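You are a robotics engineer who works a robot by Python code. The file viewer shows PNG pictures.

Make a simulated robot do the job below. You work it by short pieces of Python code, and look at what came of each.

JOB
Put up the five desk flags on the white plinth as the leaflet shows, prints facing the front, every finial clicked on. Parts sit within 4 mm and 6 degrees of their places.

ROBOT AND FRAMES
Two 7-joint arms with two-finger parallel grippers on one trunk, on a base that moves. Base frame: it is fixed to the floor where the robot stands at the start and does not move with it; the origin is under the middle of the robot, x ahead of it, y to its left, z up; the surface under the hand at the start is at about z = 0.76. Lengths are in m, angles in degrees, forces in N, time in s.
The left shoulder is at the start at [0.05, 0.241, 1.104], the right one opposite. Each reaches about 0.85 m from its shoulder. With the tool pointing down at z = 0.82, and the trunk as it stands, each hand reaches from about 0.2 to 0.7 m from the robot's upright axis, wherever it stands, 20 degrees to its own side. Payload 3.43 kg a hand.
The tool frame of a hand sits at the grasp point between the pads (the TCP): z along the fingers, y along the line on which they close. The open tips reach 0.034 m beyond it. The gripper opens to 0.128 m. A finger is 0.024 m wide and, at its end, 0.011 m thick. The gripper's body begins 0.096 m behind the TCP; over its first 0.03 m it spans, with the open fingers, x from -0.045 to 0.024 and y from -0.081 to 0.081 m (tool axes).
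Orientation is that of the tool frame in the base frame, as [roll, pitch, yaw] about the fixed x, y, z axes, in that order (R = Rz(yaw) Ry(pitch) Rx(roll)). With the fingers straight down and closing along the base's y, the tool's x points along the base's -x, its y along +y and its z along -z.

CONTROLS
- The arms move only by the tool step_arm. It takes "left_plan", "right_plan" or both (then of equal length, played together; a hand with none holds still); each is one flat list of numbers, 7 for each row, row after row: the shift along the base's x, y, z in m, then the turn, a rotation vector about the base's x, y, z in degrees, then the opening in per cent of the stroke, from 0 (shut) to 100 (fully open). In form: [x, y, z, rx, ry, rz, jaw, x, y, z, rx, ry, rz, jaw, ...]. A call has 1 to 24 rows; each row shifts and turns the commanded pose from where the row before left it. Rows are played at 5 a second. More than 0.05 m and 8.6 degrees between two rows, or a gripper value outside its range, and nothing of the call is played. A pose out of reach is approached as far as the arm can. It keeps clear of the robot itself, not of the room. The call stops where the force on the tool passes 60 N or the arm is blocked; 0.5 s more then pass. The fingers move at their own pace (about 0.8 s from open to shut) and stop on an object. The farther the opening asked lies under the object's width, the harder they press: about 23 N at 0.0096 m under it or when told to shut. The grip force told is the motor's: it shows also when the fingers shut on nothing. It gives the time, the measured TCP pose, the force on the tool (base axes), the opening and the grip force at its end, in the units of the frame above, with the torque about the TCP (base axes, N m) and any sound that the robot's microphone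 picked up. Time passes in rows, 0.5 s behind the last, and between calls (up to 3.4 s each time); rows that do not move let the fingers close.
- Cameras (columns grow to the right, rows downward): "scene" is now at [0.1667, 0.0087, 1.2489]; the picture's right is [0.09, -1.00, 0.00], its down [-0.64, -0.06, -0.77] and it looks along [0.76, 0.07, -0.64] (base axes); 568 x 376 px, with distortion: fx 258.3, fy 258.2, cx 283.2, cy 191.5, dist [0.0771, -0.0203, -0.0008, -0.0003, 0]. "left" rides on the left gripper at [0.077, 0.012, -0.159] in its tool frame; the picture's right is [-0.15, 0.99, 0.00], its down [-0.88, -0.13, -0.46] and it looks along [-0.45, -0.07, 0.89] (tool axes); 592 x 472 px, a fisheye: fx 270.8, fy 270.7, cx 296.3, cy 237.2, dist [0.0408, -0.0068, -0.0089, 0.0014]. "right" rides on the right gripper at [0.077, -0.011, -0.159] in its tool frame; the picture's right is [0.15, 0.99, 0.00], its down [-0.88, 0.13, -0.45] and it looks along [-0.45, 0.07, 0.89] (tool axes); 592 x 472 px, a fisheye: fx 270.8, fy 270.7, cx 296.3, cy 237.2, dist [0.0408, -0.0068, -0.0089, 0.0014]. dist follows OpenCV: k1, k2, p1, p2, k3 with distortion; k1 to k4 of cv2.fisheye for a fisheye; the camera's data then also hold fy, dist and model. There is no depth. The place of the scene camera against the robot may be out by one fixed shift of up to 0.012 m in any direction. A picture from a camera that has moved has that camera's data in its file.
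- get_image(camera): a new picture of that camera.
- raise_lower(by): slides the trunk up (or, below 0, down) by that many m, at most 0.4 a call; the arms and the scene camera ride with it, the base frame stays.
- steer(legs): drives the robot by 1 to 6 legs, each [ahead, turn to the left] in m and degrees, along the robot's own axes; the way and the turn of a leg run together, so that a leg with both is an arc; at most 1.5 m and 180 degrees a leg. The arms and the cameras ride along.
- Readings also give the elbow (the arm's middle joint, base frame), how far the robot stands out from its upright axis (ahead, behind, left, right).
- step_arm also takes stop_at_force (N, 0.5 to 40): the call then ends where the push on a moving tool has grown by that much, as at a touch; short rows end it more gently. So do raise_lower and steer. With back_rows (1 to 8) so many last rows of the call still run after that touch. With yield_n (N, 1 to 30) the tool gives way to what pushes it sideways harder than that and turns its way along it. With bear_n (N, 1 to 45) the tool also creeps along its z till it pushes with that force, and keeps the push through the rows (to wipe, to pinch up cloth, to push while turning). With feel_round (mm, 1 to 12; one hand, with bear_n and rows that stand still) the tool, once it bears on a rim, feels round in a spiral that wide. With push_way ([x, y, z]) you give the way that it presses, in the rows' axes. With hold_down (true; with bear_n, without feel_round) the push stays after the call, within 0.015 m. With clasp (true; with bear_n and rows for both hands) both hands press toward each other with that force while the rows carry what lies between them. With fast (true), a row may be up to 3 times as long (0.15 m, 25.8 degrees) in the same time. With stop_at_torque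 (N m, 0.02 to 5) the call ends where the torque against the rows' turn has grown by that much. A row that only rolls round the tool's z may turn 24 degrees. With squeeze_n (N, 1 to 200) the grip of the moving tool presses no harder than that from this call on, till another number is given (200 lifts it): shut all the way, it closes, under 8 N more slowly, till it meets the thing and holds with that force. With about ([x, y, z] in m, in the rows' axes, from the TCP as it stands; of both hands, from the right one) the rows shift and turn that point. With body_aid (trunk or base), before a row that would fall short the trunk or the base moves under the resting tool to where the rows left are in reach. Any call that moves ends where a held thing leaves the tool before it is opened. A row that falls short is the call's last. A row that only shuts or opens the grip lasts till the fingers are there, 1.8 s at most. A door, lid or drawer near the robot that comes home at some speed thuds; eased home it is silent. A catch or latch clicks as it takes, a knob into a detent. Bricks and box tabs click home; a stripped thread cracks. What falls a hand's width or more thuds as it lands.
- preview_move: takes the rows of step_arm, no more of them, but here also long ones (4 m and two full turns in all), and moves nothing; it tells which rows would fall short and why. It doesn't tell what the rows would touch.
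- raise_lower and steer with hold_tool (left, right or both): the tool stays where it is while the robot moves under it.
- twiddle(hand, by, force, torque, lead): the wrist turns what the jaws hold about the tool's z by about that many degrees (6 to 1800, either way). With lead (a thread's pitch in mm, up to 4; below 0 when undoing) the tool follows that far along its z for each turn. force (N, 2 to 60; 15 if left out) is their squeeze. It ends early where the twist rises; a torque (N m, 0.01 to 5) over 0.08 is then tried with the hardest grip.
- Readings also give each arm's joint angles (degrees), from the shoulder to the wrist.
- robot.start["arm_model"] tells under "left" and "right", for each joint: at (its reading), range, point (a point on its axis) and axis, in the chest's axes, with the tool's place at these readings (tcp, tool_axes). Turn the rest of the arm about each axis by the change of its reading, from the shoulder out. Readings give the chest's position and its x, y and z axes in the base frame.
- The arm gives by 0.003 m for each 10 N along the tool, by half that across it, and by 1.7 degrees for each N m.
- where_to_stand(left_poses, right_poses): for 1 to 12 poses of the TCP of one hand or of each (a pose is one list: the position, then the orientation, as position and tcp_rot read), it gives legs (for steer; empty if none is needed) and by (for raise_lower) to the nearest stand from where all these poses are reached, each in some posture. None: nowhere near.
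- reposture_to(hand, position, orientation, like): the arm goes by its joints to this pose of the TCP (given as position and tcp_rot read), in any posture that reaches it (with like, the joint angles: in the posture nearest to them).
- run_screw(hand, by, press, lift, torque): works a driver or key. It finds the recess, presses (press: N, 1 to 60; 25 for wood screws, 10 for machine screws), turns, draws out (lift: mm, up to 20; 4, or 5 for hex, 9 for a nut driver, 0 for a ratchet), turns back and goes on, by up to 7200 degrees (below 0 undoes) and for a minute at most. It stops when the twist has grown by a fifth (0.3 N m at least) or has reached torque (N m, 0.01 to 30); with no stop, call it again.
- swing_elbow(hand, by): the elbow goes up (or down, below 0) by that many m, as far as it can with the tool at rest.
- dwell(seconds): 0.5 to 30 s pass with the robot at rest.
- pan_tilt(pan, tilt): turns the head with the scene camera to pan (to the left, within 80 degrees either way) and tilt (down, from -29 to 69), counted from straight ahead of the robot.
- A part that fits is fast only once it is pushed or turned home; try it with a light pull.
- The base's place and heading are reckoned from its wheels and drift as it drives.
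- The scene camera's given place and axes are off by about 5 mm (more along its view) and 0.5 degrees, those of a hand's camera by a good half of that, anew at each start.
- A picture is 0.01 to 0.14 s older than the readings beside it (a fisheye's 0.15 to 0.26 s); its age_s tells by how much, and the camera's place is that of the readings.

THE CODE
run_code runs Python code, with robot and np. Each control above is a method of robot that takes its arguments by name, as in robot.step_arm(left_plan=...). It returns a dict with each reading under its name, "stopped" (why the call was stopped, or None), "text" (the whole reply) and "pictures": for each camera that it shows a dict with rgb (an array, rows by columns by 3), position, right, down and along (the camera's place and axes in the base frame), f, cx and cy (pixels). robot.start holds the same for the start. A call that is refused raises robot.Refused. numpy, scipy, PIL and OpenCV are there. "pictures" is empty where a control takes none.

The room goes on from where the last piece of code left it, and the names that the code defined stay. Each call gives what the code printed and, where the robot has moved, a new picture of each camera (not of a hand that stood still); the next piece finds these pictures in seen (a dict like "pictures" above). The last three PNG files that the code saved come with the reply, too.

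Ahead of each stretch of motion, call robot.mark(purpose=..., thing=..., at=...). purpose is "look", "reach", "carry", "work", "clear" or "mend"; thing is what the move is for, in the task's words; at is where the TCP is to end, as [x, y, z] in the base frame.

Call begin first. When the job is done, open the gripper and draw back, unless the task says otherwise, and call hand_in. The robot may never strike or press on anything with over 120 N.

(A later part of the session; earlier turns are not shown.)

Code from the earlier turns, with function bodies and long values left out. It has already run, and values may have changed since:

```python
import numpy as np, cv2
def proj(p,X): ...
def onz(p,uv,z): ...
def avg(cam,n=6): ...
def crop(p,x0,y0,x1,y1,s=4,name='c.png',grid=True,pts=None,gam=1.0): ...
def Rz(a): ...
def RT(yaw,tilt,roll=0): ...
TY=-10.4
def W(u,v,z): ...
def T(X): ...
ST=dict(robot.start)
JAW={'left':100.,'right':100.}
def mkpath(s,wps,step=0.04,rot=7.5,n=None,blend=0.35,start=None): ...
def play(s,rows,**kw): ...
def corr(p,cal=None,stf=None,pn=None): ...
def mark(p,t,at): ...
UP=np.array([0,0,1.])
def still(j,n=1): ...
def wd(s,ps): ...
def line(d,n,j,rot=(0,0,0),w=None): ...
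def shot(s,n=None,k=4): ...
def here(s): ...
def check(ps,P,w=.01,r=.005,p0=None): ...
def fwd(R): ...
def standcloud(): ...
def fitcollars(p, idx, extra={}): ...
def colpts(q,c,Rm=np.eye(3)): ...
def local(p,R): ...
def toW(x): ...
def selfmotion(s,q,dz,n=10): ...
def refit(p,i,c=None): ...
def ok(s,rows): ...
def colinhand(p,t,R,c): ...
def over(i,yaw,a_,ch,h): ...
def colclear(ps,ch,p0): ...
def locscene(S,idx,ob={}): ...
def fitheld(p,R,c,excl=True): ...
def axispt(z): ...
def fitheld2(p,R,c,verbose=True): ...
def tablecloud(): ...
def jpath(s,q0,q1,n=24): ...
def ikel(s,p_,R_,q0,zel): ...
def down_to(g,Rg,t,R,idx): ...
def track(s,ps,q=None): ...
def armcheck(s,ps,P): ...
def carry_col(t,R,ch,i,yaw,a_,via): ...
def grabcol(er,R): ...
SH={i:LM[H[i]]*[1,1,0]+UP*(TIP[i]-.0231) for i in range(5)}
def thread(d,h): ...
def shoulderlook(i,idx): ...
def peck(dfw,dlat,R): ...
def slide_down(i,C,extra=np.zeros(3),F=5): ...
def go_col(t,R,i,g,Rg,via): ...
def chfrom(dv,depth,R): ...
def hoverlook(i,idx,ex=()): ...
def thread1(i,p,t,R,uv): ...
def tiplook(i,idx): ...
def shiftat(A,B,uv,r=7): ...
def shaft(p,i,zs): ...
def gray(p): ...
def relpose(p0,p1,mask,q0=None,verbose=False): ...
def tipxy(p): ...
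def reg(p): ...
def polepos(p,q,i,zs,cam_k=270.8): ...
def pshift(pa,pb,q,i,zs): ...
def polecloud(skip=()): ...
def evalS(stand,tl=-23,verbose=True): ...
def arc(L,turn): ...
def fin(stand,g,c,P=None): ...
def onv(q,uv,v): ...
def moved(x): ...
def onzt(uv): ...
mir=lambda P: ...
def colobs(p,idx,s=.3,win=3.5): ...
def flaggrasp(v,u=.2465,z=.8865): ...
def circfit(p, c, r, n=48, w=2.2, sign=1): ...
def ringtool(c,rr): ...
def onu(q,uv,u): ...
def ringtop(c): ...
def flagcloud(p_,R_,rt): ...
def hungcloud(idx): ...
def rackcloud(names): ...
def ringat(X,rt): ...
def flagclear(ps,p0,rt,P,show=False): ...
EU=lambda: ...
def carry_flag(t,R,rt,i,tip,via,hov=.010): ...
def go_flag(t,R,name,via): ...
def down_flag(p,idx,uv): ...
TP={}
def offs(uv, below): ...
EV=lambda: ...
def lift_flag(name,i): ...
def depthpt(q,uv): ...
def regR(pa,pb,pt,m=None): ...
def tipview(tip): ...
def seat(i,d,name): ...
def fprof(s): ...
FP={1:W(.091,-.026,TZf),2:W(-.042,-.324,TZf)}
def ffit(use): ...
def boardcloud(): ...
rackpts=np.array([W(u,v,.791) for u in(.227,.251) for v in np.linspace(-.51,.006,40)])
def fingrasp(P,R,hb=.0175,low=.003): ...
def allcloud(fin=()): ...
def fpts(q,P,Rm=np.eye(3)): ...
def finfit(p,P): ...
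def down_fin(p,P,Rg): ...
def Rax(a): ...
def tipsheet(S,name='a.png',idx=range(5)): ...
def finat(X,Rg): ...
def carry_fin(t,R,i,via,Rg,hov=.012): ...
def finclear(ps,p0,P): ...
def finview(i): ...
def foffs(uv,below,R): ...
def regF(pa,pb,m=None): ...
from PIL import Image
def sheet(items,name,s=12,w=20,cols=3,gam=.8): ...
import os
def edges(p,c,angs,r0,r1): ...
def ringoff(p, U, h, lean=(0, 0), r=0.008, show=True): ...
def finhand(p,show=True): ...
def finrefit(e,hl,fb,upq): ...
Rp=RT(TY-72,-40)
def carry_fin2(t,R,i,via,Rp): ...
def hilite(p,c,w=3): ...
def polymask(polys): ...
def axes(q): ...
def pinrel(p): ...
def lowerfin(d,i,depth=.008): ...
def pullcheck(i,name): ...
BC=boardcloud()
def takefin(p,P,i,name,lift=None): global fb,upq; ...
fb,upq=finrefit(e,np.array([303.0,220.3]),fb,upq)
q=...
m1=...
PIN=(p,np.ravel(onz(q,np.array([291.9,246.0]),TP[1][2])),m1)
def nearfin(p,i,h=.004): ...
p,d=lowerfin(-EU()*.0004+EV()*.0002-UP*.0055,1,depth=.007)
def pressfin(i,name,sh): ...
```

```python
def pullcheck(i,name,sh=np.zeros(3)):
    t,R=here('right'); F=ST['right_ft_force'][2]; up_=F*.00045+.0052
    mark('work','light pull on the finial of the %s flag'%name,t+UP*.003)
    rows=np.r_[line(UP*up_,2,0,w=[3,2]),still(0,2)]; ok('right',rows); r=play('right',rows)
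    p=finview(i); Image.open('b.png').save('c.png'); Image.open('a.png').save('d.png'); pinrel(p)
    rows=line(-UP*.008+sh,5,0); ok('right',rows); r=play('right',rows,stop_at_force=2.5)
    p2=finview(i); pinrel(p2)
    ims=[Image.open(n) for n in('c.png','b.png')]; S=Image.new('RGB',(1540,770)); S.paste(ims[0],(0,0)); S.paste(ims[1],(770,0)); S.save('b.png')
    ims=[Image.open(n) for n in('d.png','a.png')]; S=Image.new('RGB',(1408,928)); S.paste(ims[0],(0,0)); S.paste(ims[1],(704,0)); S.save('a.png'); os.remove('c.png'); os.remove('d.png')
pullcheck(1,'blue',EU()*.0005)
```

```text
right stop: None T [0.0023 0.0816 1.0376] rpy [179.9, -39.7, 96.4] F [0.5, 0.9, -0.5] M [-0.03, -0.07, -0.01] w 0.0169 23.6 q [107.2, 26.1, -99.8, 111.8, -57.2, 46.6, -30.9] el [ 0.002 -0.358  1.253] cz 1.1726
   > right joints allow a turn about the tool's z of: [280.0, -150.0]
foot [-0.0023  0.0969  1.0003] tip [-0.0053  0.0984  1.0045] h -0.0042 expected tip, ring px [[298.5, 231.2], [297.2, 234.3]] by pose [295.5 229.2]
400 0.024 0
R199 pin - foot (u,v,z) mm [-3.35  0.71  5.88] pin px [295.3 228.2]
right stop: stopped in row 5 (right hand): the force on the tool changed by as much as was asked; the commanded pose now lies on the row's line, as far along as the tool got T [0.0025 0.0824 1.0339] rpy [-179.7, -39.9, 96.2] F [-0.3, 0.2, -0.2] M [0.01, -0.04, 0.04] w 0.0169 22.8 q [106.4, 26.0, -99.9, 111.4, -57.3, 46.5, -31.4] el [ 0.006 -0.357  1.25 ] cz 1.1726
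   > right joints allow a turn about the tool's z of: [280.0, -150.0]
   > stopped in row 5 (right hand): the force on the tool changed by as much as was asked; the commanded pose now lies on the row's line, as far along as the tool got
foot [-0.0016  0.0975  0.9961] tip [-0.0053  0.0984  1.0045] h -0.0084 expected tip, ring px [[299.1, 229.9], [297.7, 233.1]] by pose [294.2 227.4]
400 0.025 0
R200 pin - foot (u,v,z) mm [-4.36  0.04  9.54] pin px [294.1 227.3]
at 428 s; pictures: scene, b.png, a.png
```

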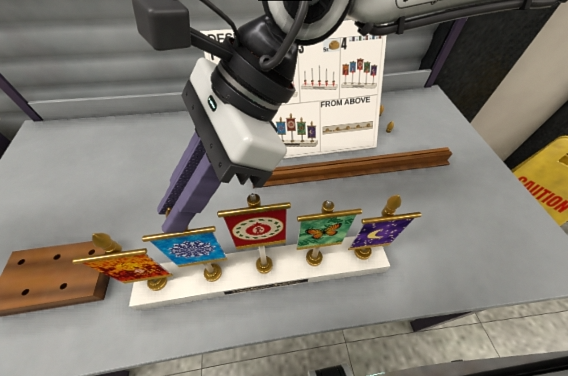

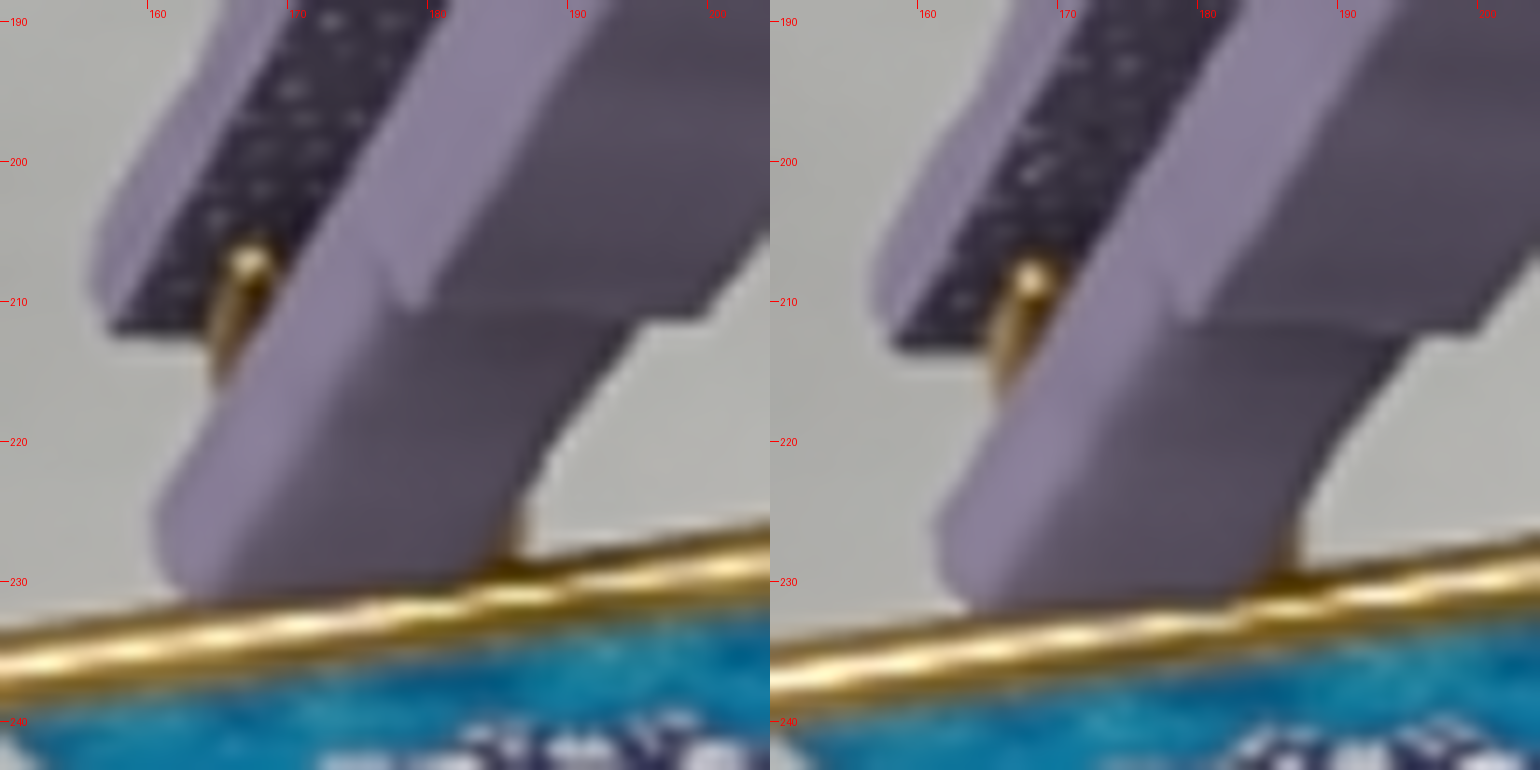

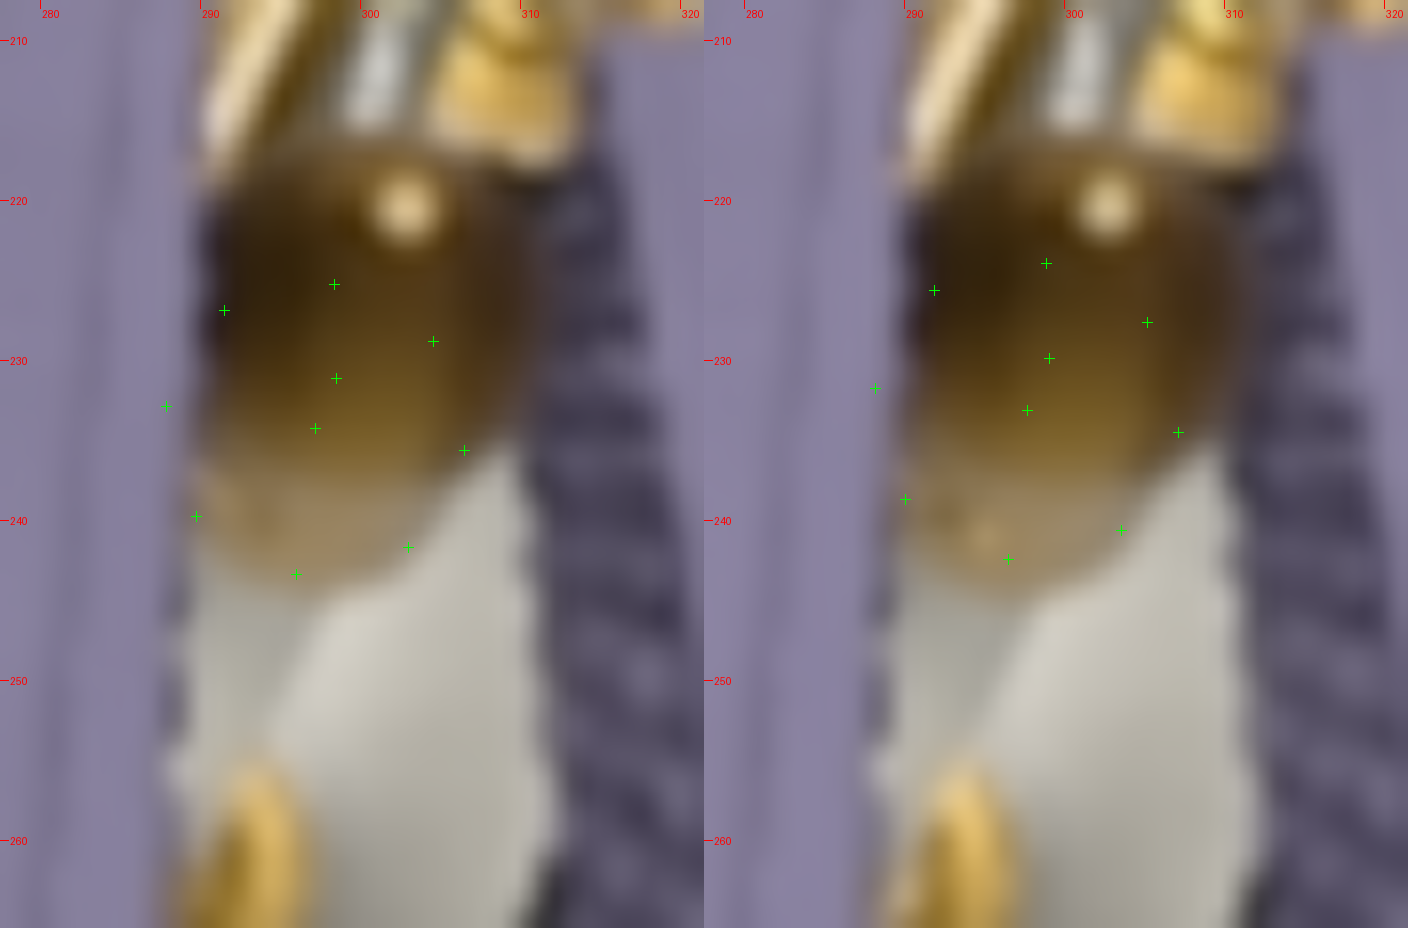

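```python
t,R=here('right'); P4=FP[4].copy(); CL=allcloud(fin=(0,1,4))
Rg=RT(TY-160,-40); g,zg=fingrasp(P4,Rg); JAW['right']=32
rows,ps=mkpath('right',[(t+UP*.07,R,32,.015),(W(.11,.0,1.11),RT(TY-85,-40)),(W(.21,-.33,1.03),RT(TY-145,-40)),(g+UP*.10-EU()*.02,Rg),(g+UP*.04,Rg)],start=(t,R),step=.046)
a=check(ps[2:]+[(g,Rg)],CL,w=.021,p0=ps[1]); b=check(ps+[(g,Rg)],np.r_[BC,rackpts],w=.021,p0=(t,R)); c=armcheck('right',ps+[(g,Rg)],np.r_[CL,BC]); print(wd('right',ps+[(g,Rg)])); ok('right',rows); print(rows[:3].round(3))
if min(a,b)>.015 and c>.04:
    mark('clear','finial on the blue flag\'s pole',t+UP*.06)
    r=play('right',np.r_[still(32),rows[:2]])
    if not r['stopped']:
        mark('reach','fourth finial',g); r=play('right',rows[2:])
    p=shot('right',k=8); P4=finfit(p,P4)
    S=avg('scene',10); crop(S,60,180,430,330,3,'b.png')
```

```text
hand clear 0.103 at 0.0, finger clear 0.031 at 0.0, rows 19
hand clear 0.046 at 20.8, finger clear 0.026 at 19.8, rows 21
arm clear 0.149 at 0.0 end q [  76.   50. -106.   54.  -59.   25.  -32.] elbow [-0.061 -0.467  1.114]
[0.379 0.388 0.398 0.409 0.416 0.409 0.396 0.387 0.382 0.38  0.382 0.387 0.399 0.418 0.443 0.47  0.499 0.526 0.541 0.549 0.561]
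[[ 0.     0.     0.022  0.     0.     0.    32.   ]
 [ 0.001 -0.001  0.04   0.    -0.002 -0.093 32.   ]
 [ 0.026 -0.03   0.01   0.017 -0.066 -3.785 32.   ]]
right stop: None T [0.0025 0.079  1.0958] rpy [-179.7, -39.9, 96.1] F [0.0, -0.2, -0.1] M [0.03, -0.01, -0.01] w 0.0411 0.0 q [110.9, 26.7, -93.7, 109.0, -51.4, 53.7, -30.4] el [ 0.    -0.361  1.274] cz 1.1726
   > right joints allow a turn about the tool's z of: [270.0, -150.0]
right stop: None T [ 0.3511 -0.4125  0.8382] rpy [179.8, -40.2, 9.1] F [0.0, -0.5, 0.4] M [0.01, 0.01, 0.03] w 0.0411 0.0 q [80.0, 53.1, -105.8, 58.5, -64.0, 28.5, -27.0] el [-0.068 -0.477  1.134] cz 1.1752
   > right joints allow a turn about the tool's z of: [230.0, -150.0]
finial [ 0.3665 -0.4047  0.7607] 60 0.19 0.01
at 433 s; pictures: scene, right, a.png, b.png
```

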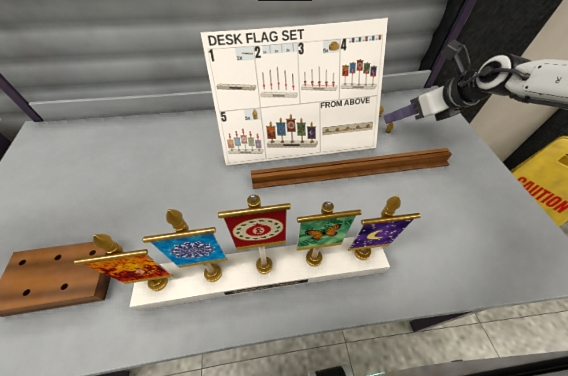

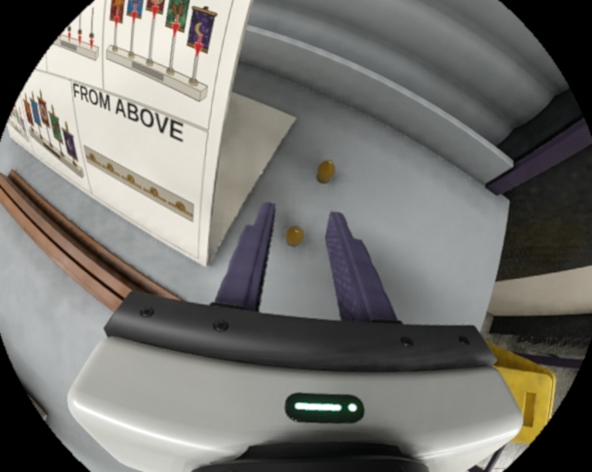

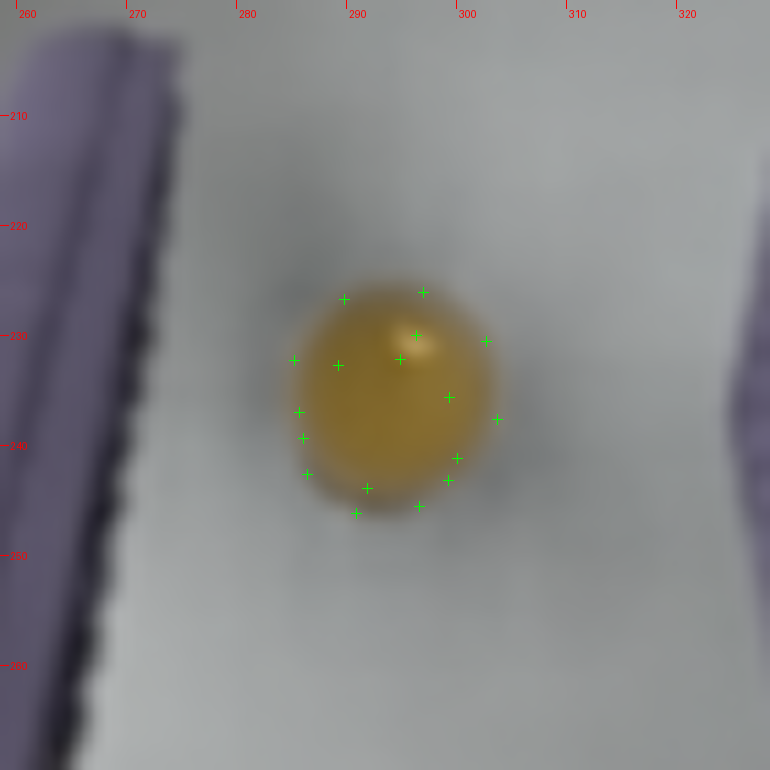

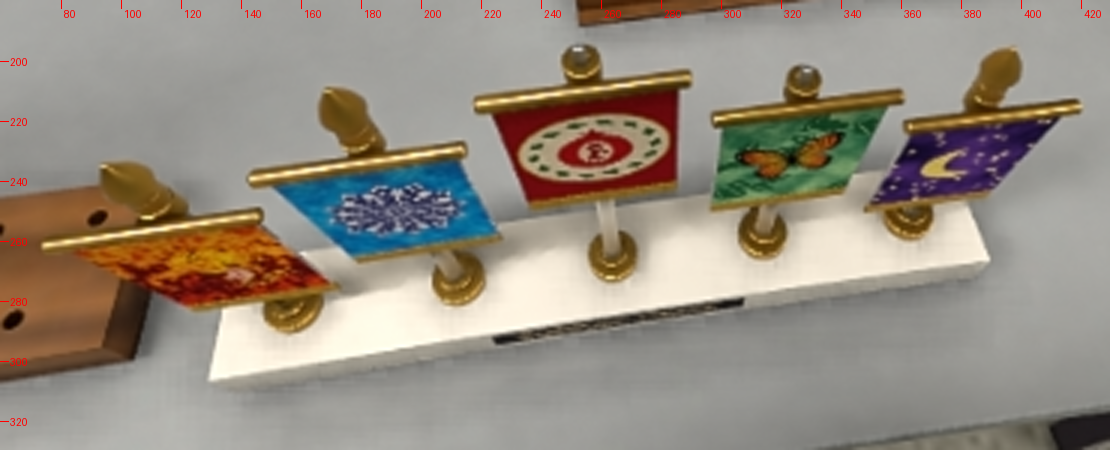

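```python
FP[3]=finfit(p,FP[3]); p,P4=down_fin(p,P4,Rg)
```

```text
finial [ 0.4402 -0.4022  0.7607] 60 0.15 0.11
[ 0.0017  0.0016 -0.0398]
right stop: None T [ 0.3509 -0.408   0.7968] rpy [179.9, -40.1, 9.2] F [-0.8, 0.4, -0.2] M [0.01, -0.02, 0.02] w 0.0411 0.0 q [73.4, 49.7, -102.5, 53.1, -60.8, 26.1, -32.4] el [-0.062 -0.464  1.11 ] cz 1.1752
   > right joints allow a turn about the tool's z of: [240.0, -140.0]
finial [ 0.3654 -0.4035  0.7607] 27 0.16 0.17
bulb in tool [-1.6  2.  25.2] want z 0.02514078987880932
at 435 s; pictures: scene, right, a.png
```

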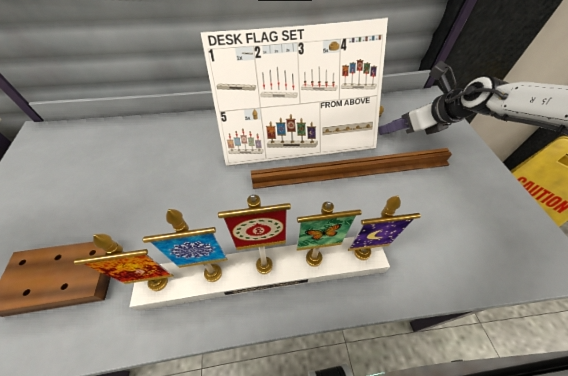

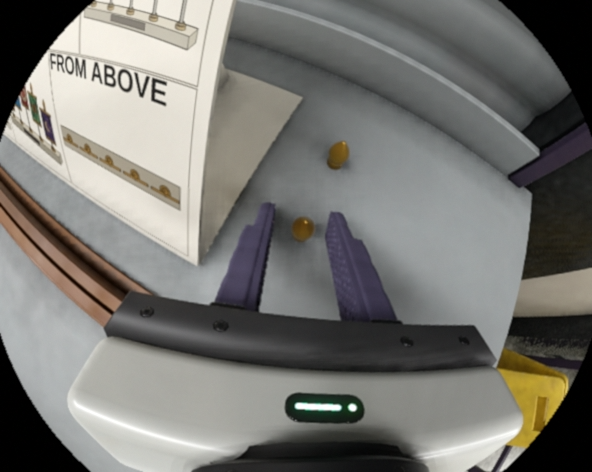

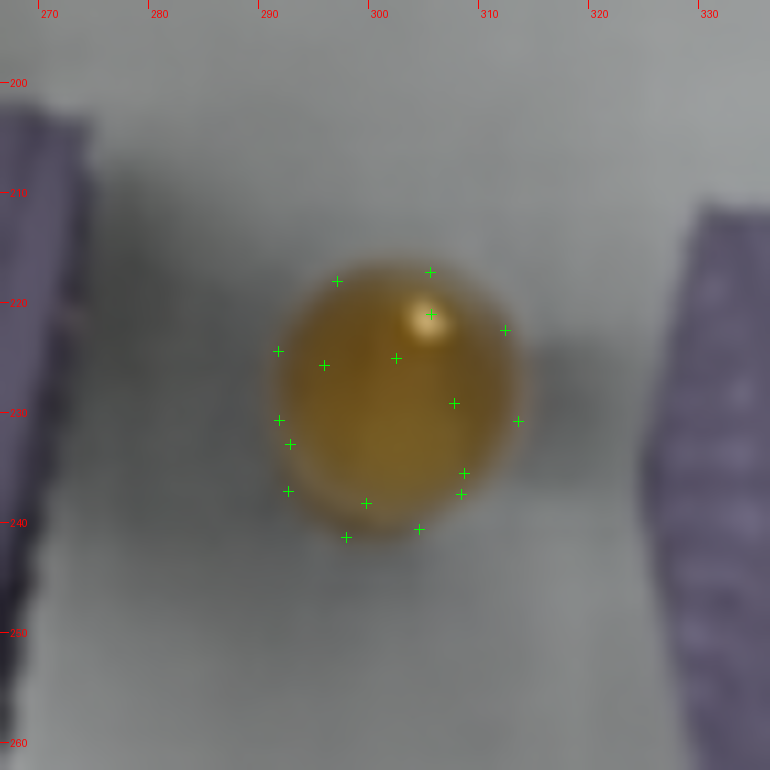

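```python
sh=p['tR'][:,1]*.0021; rows=np.r_[line(sh,1,22),still(22)]; ok('right',rows); r=play('right',rows)
p=shot('right',k=6); P4=finfit(p,P4); b=(p['tR'].T@(P4+UP*.0175-p['tp'])*1000); print('bulb in tool',b.round(1))
if abs(b[1]-.3)<1.1: p,e,hl=takefin(p,P4,2,'red',lift=UP*.04-EU()*.005)
```

```text
right stop: None T [ 0.3519 -0.4112  0.7976] rpy [179.8, -40.2, 8.7] F [-0.1, -0.3, 0.7] M [-0.01, 0.01, 0.0] w 0.0282 0.1 q [73.4, 49.7, -102.5, 52.8, -60.8, 26.0, -32.1] el [-0.062 -0.467  1.111] cz 1.1752
   > right joints allow a turn about the tool's z of: [240.0, -140.0]
finial [ 0.3621 -0.4049  0.7607] 12 0.1 3.15
bulb in tool [-3.  -1.1 23.2]
at 436 s; pictures: scene, right, a.png
```

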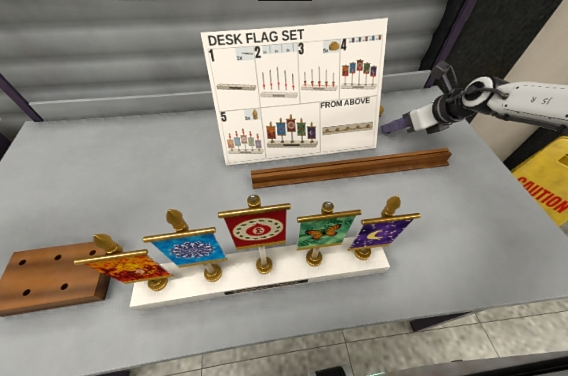

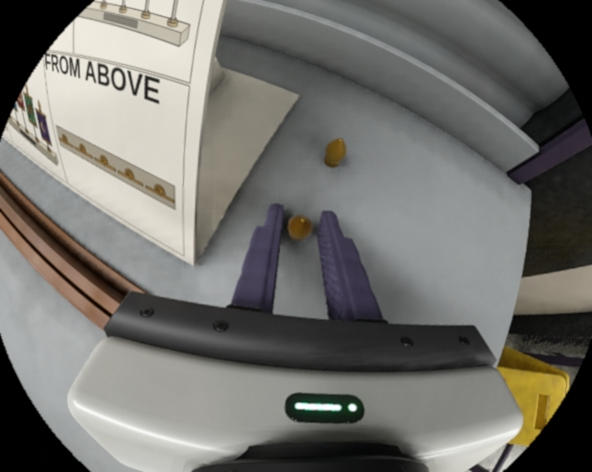

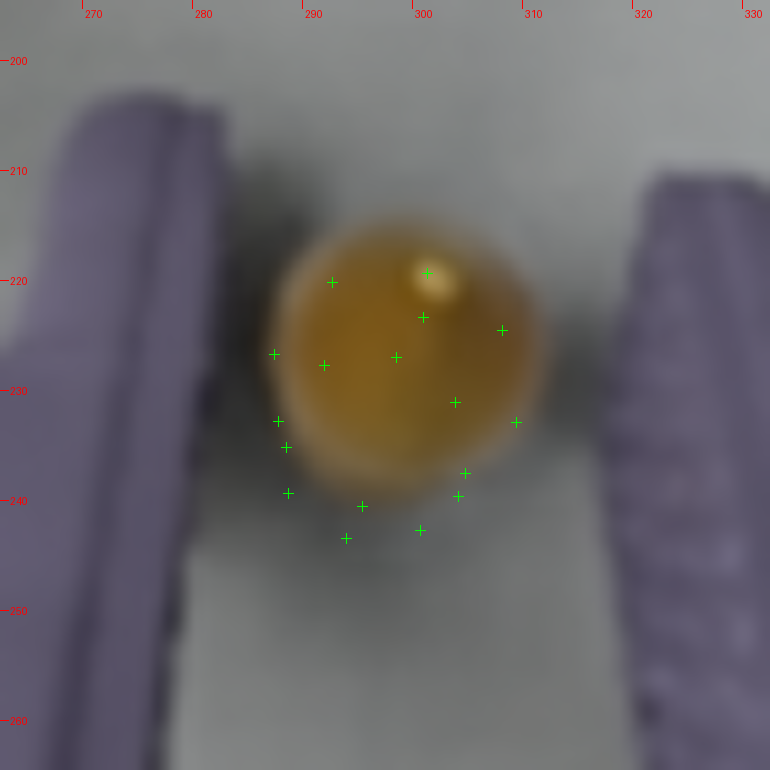

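```python
q=corr(p); X=np.ravel(onz(q,np.array([299.7,226.2]),.7607+.0175)); P4=X-UP*.0175; print(T(P4),(p['tR'].T@(X-p['tp'])*1000).round(1))
p,e,hl=takefin(p,P4,2,'red',lift=UP*.04-EU()*.005)
```

```text
[ 0.3651 -0.4045  0.7607] [-0.7 -0.5 25.1]
right stop: None T [ 0.3469 -0.4124  0.8382] rpy [179.8, -40.1, 8.6] F [0.1, 0.1, -0.4] M [0.0, 0.03, -0.02] w 0.0174 23.0 q [82.3, 53.7, -109.9, 60.5, -63.3, 26.7, -25.3] el [-0.072 -0.482  1.142] cz 1.1747
   > right joints allow a turn about the tool's z of: [230.0, -150.0]
edge res [-0.61 -0.62 -0.36 -0.13 -0.13 -0.17 -0.16 -0.23 -0.1  -0.03  0.01 -0.02 -0.03  0.98  1.    1.12  1.28  1.06  0.82  0.81  0.73  0.89  0.68  0.46  0.48  0.54]
tip highlight [304.52 218.35] model [303.53 219.58]
at 438 s; pictures: scene, right, a.png
```

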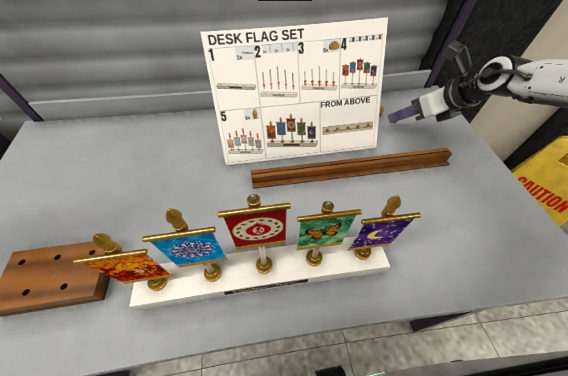

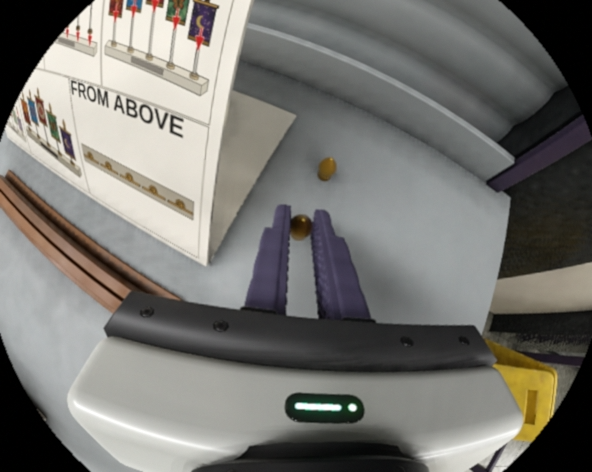

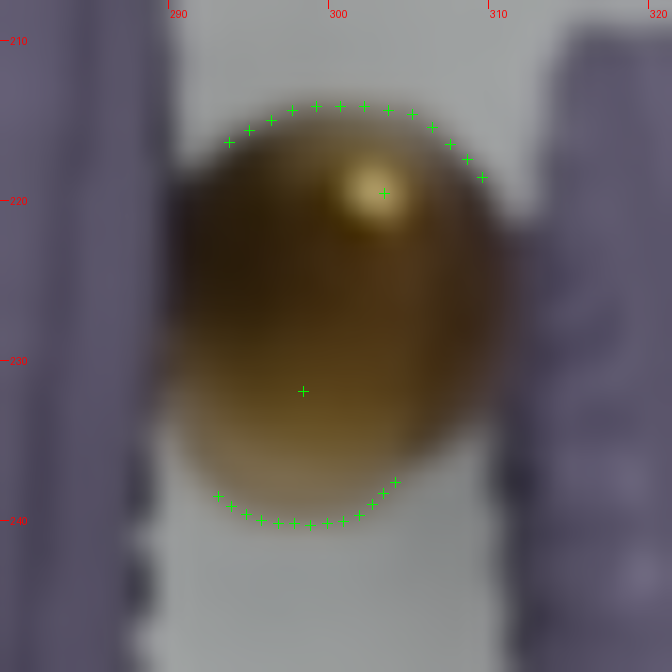

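```python
fb,upq=finrefit(e,np.array([303.1,218.8]),fb,upq); print(fb,Rp@upq)
t,R=here('right')
rows,ps=carry_fin2(t,R,2,[(W(.30,-.41,.92),RT(TY-157,-40)),(W(.18,-.27,1.07),RT(TY-120,-40)),(W(.05,-.02,1.135),Rp)],Rp)
a=check(ps,CL,w=.009,p0=(t,R)); b=check(ps,BC,w=.009,p0=(t,R)); c=finclear(ps,(t,R),np.r_[CL,BC]); d=armcheck('right',ps,np.r_[CL,BC]); ok('right',rows); print(wd('right',ps))
e_=finat(TP[2]-UP*.012,Rp); check([(e_,Rp)],CL,w=.021,p0=(e_+UP*.01,Rp))
if min(a,b)>.012 and d>.04 and c.min()>.006:
    r=play('right',rows)
    p=shot('right',k=12); q=corr(p); c=np.ravel(proj(q,TP[2])); print(p['name'],c)
    crop(p,276,208,322,266,16,'a.png',pts=[c],gam=.8)
```

```text
foot shift mm [ 0.29 -0.35  0.24] tilt deg 0.23 rms 0.86 foot px [298.12 231.44]
[-0.0117 -0.0001  0.0387] [0.0033 0.0093 1.    ]
hand clear 0.132 at 16.8, finger clear 0.019 at 16.8, rows 18
hand clear 0.102 at 0.0, finger clear 0.034 at 0.0, rows 18
finial clear [49, 49, 60, 80, 110, 144, 177, 172, 152, 142, 118, 108, 80, 55, 33, 17, 10, 10]
arm clear 0.200 at 0.0 end q [112.  43. -96. 117. -47.  58. -39.] elbow [-0.045 -0.438  1.264]
[0.52  0.495 0.474 0.456 0.441 0.429 0.417 0.408 0.4   0.394 0.392 0.393 0.398 0.398 0.361 0.355 0.353 0.353]
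hand clear 0.102 at 0.8, finger clear 0.003 at 0.2, rows 1
right stop: None T [ 0.0035 -0.0074  1.0967] rpy [179.8, -40.0, 97.2] F [0.3, -0.5, -0.3] M [-0.02, 0.0, -0.03] w 0.0174 22.9 q [112.3, 42.7, -95.3, 116.0, -46.7, 59.2, -40.1] el [-0.045 -0.437  1.261] cz 1.1722
   > right joints allow a turn about the tool's z of: [260.0, -150.0]
R205 [291.6375 244.3754]
at 441 s; pictures: scene, right, a.png
```

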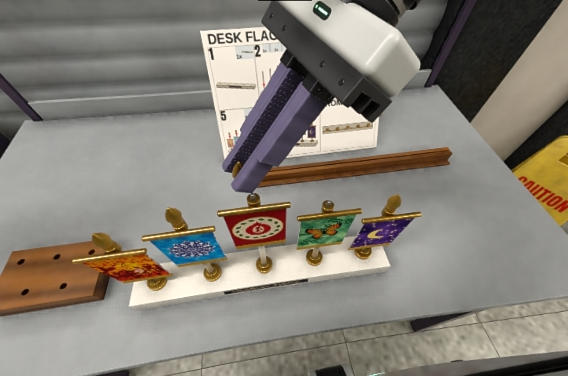

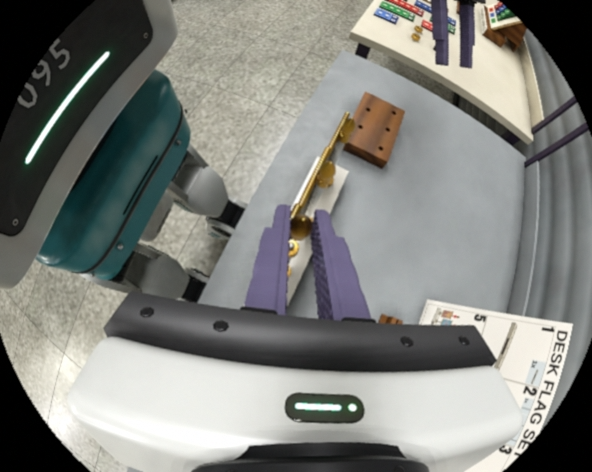

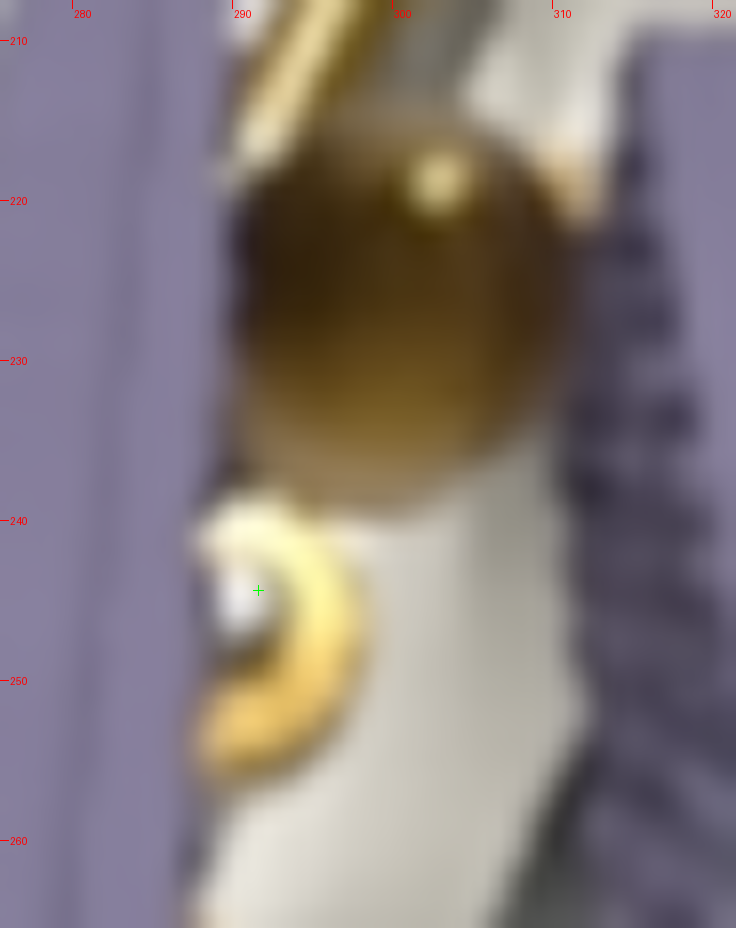

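```python
m2=polymask([[(200,15),(335,15),(345,45),(440,95),(515,160),(505,290),(560,325),(545,420),(510,380),(480,318),(375,305),(355,230),(352,180),(352,105),(330,110),(290,165),(262,200),(235,190),(200,140),(190,70)]])
PIN=(p,np.ravel(onz(q,np.array([290.6,245.2]),TP[2][2])),m2); print(T(PIN[1]))
p,d=nearfin(p,2)
```

```text
[-0.0012 -0.0018  1.0395]
R205 pin - foot (u,v,z) mm [ -1.08  -8.85 -20.52] pin px [290.6 245.2]
right stop: None T [ 0.001  -0.0163  1.0812] rpy [179.9, -40.0, 97.2] F [0.2, 0.0, 0.9] M [-0.01, 0.01, -0.02] w 0.0174 23.1 q [110.7, 44.7, -96.3, 118.3, -48.5, 58.0, -40.7] el [-0.045 -0.443  1.253] cz 1.1722
   > right joints allow a turn about the tool's z of: [260.0, -140.0]
foot [-0.0044 -0.0011  1.0441] tip [-0.0007 -0.0007  1.0395] h 0.0046 expected tip, ring px [[297.6, 232.8], [296.3, 235.9]] by pose [302.  234.8]
209 0.026 0
R206 pin - foot (u,v,z) mm [ 2.2  -0.49 -4.66] pin px [299.7 234.4]
R206 pin - foot (u,v) mm [2.35 0.32] [-3.1, 0.5, 0.6, 0.0, -0.4, -0.7, -0.8, -0.2, 0.2, 0.2, 0.4, -2.4, -0.1, -0.0, -0.3, 0.0, 0.7, 3.0]
at 442 s; pictures: scene, right, a.png, b.png
```

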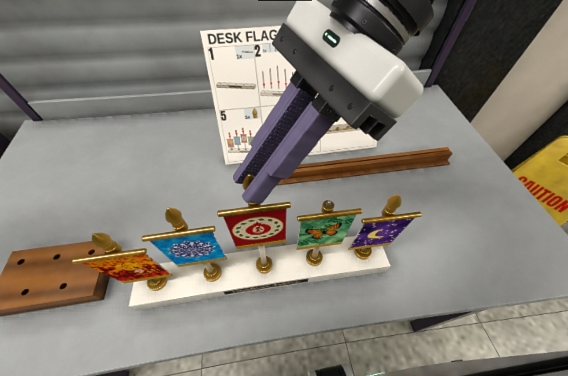

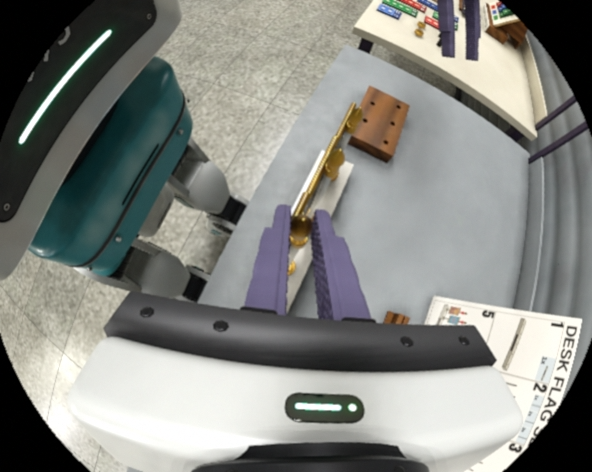

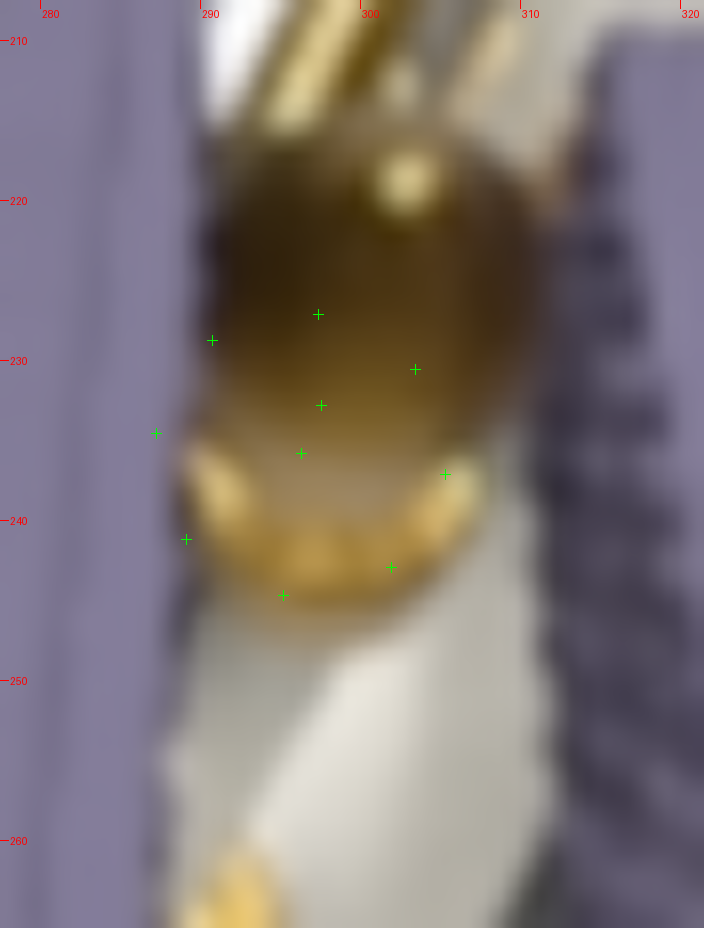

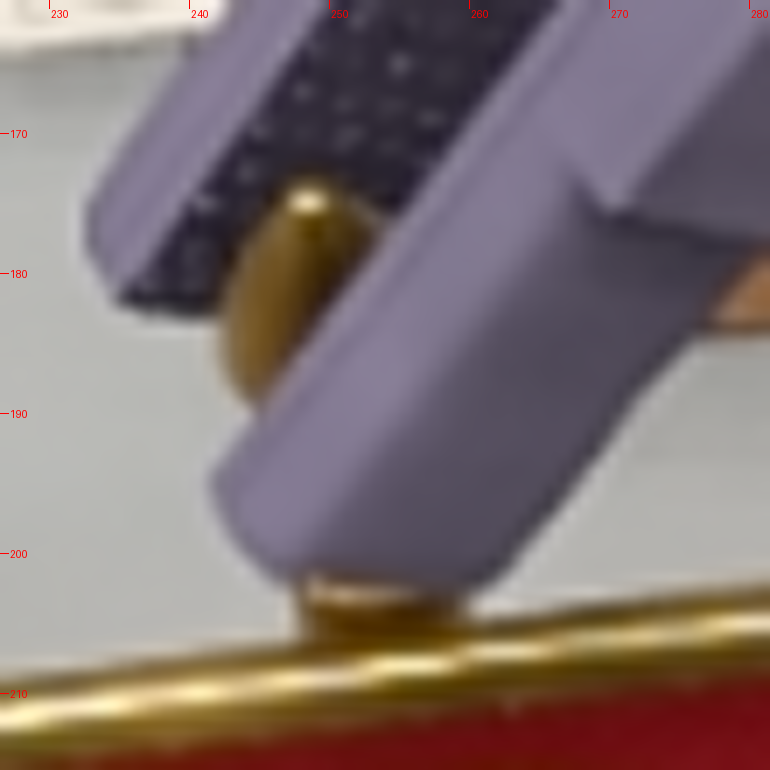

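```python
rows=np.r_[line(EU()*.0019-EV()*.0001,1,0),line(-UP*.003,2,0),still(0)]; ok('right',rows); r=play('right',rows,stop_at_force=4)
p=finview(2); d=pinrel(p)
```

```text
right stop: None T [ 0.0024 -0.0166  1.0766] rpy [179.8, -40.0, 97.2] F [-0.4, -0.1, -0.5] M [0.0, 0.0, 0.0] w 0.0174 23.2 q [110.3, 44.6, -96.5, 118.3, -48.8, 57.7, -40.9] el [-0.047 -0.445  1.252] cz 1.1722
   > right joints allow a turn about the tool's z of: [260.0, -140.0]
foot [-0.0026 -0.0014  1.0394] tip [-0.0007 -0.0007  1.0395] h -0.0001 expected tip, ring px [[298.1, 231.4], [296.8, 234.6]] by pose [300.6 231.8]
209 0.029 0
R207 pin - foot (u,v,z) mm [ 1.21 -1.12 -0.13] pin px [298.9 233.3]
at 443 s; pictures: scene, right, a.png, b.png
```

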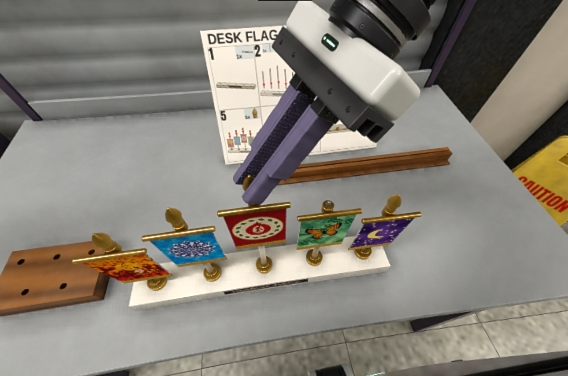

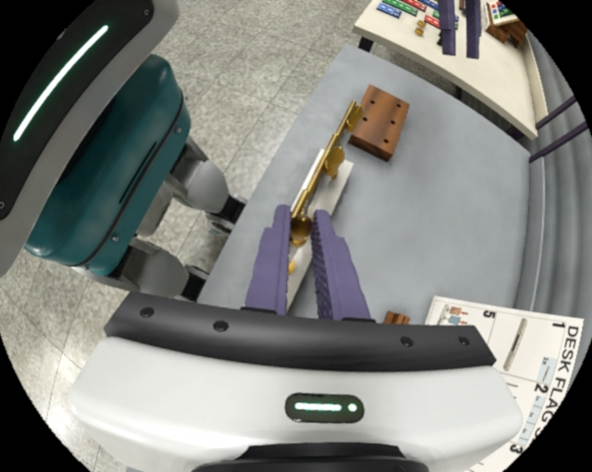

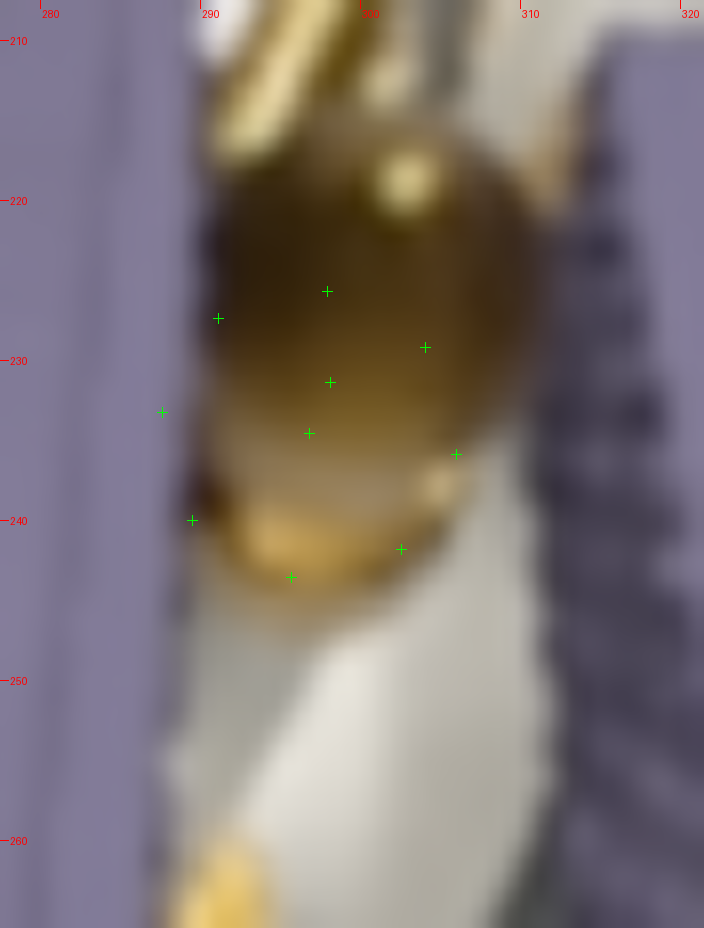

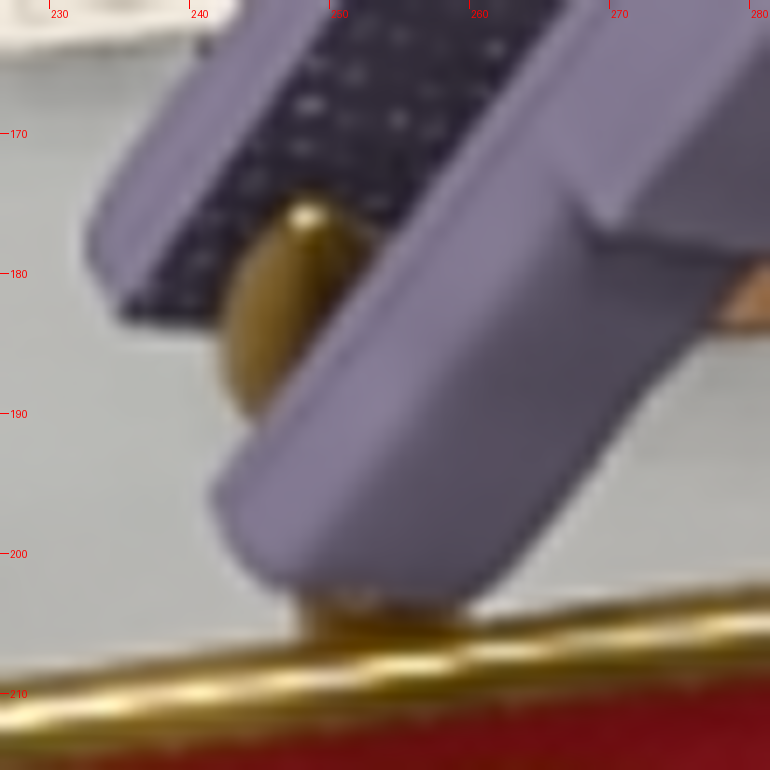

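```python
rows=np.r_[line(EU()*.0009-EV()*.0008+UP*.0004,1,0),still(0),line(-UP*.008,8,0)]; ok('right',rows); r=play('right',rows,stop_at_force=4)
p=finview(2); d=pinrel(p)
```

```text
right stop: None T [ 0.0021 -0.0165  1.0704] rpy [179.9, -39.9, 97.1] F [0.3, 0.4, 0.4] M [-0.01, 0.0, 0.0] w 0.0174 23.6 q [109.5, 44.9, -96.9, 118.6, -49.7, 57.2, -41.2] el [-0.045 -0.443  1.249] cz 1.1722
   > right joints allow a turn about the tool's z of: [260.0, -140.0]
foot [-0.0023 -0.0017  1.0333] tip [-0.0007 -0.0007  1.0395] h -0.0062 expected tip, ring px [[298.9, 229.5], [297.5, 232.9]] by pose [300.6 228.8]
209 0.043 0
R208 pin - foot (u,v,z) mm [0.95 0.39 7.84] pin px [300.4 229.2]
at 446 s; pictures: scene, right, a.png, b.png
```

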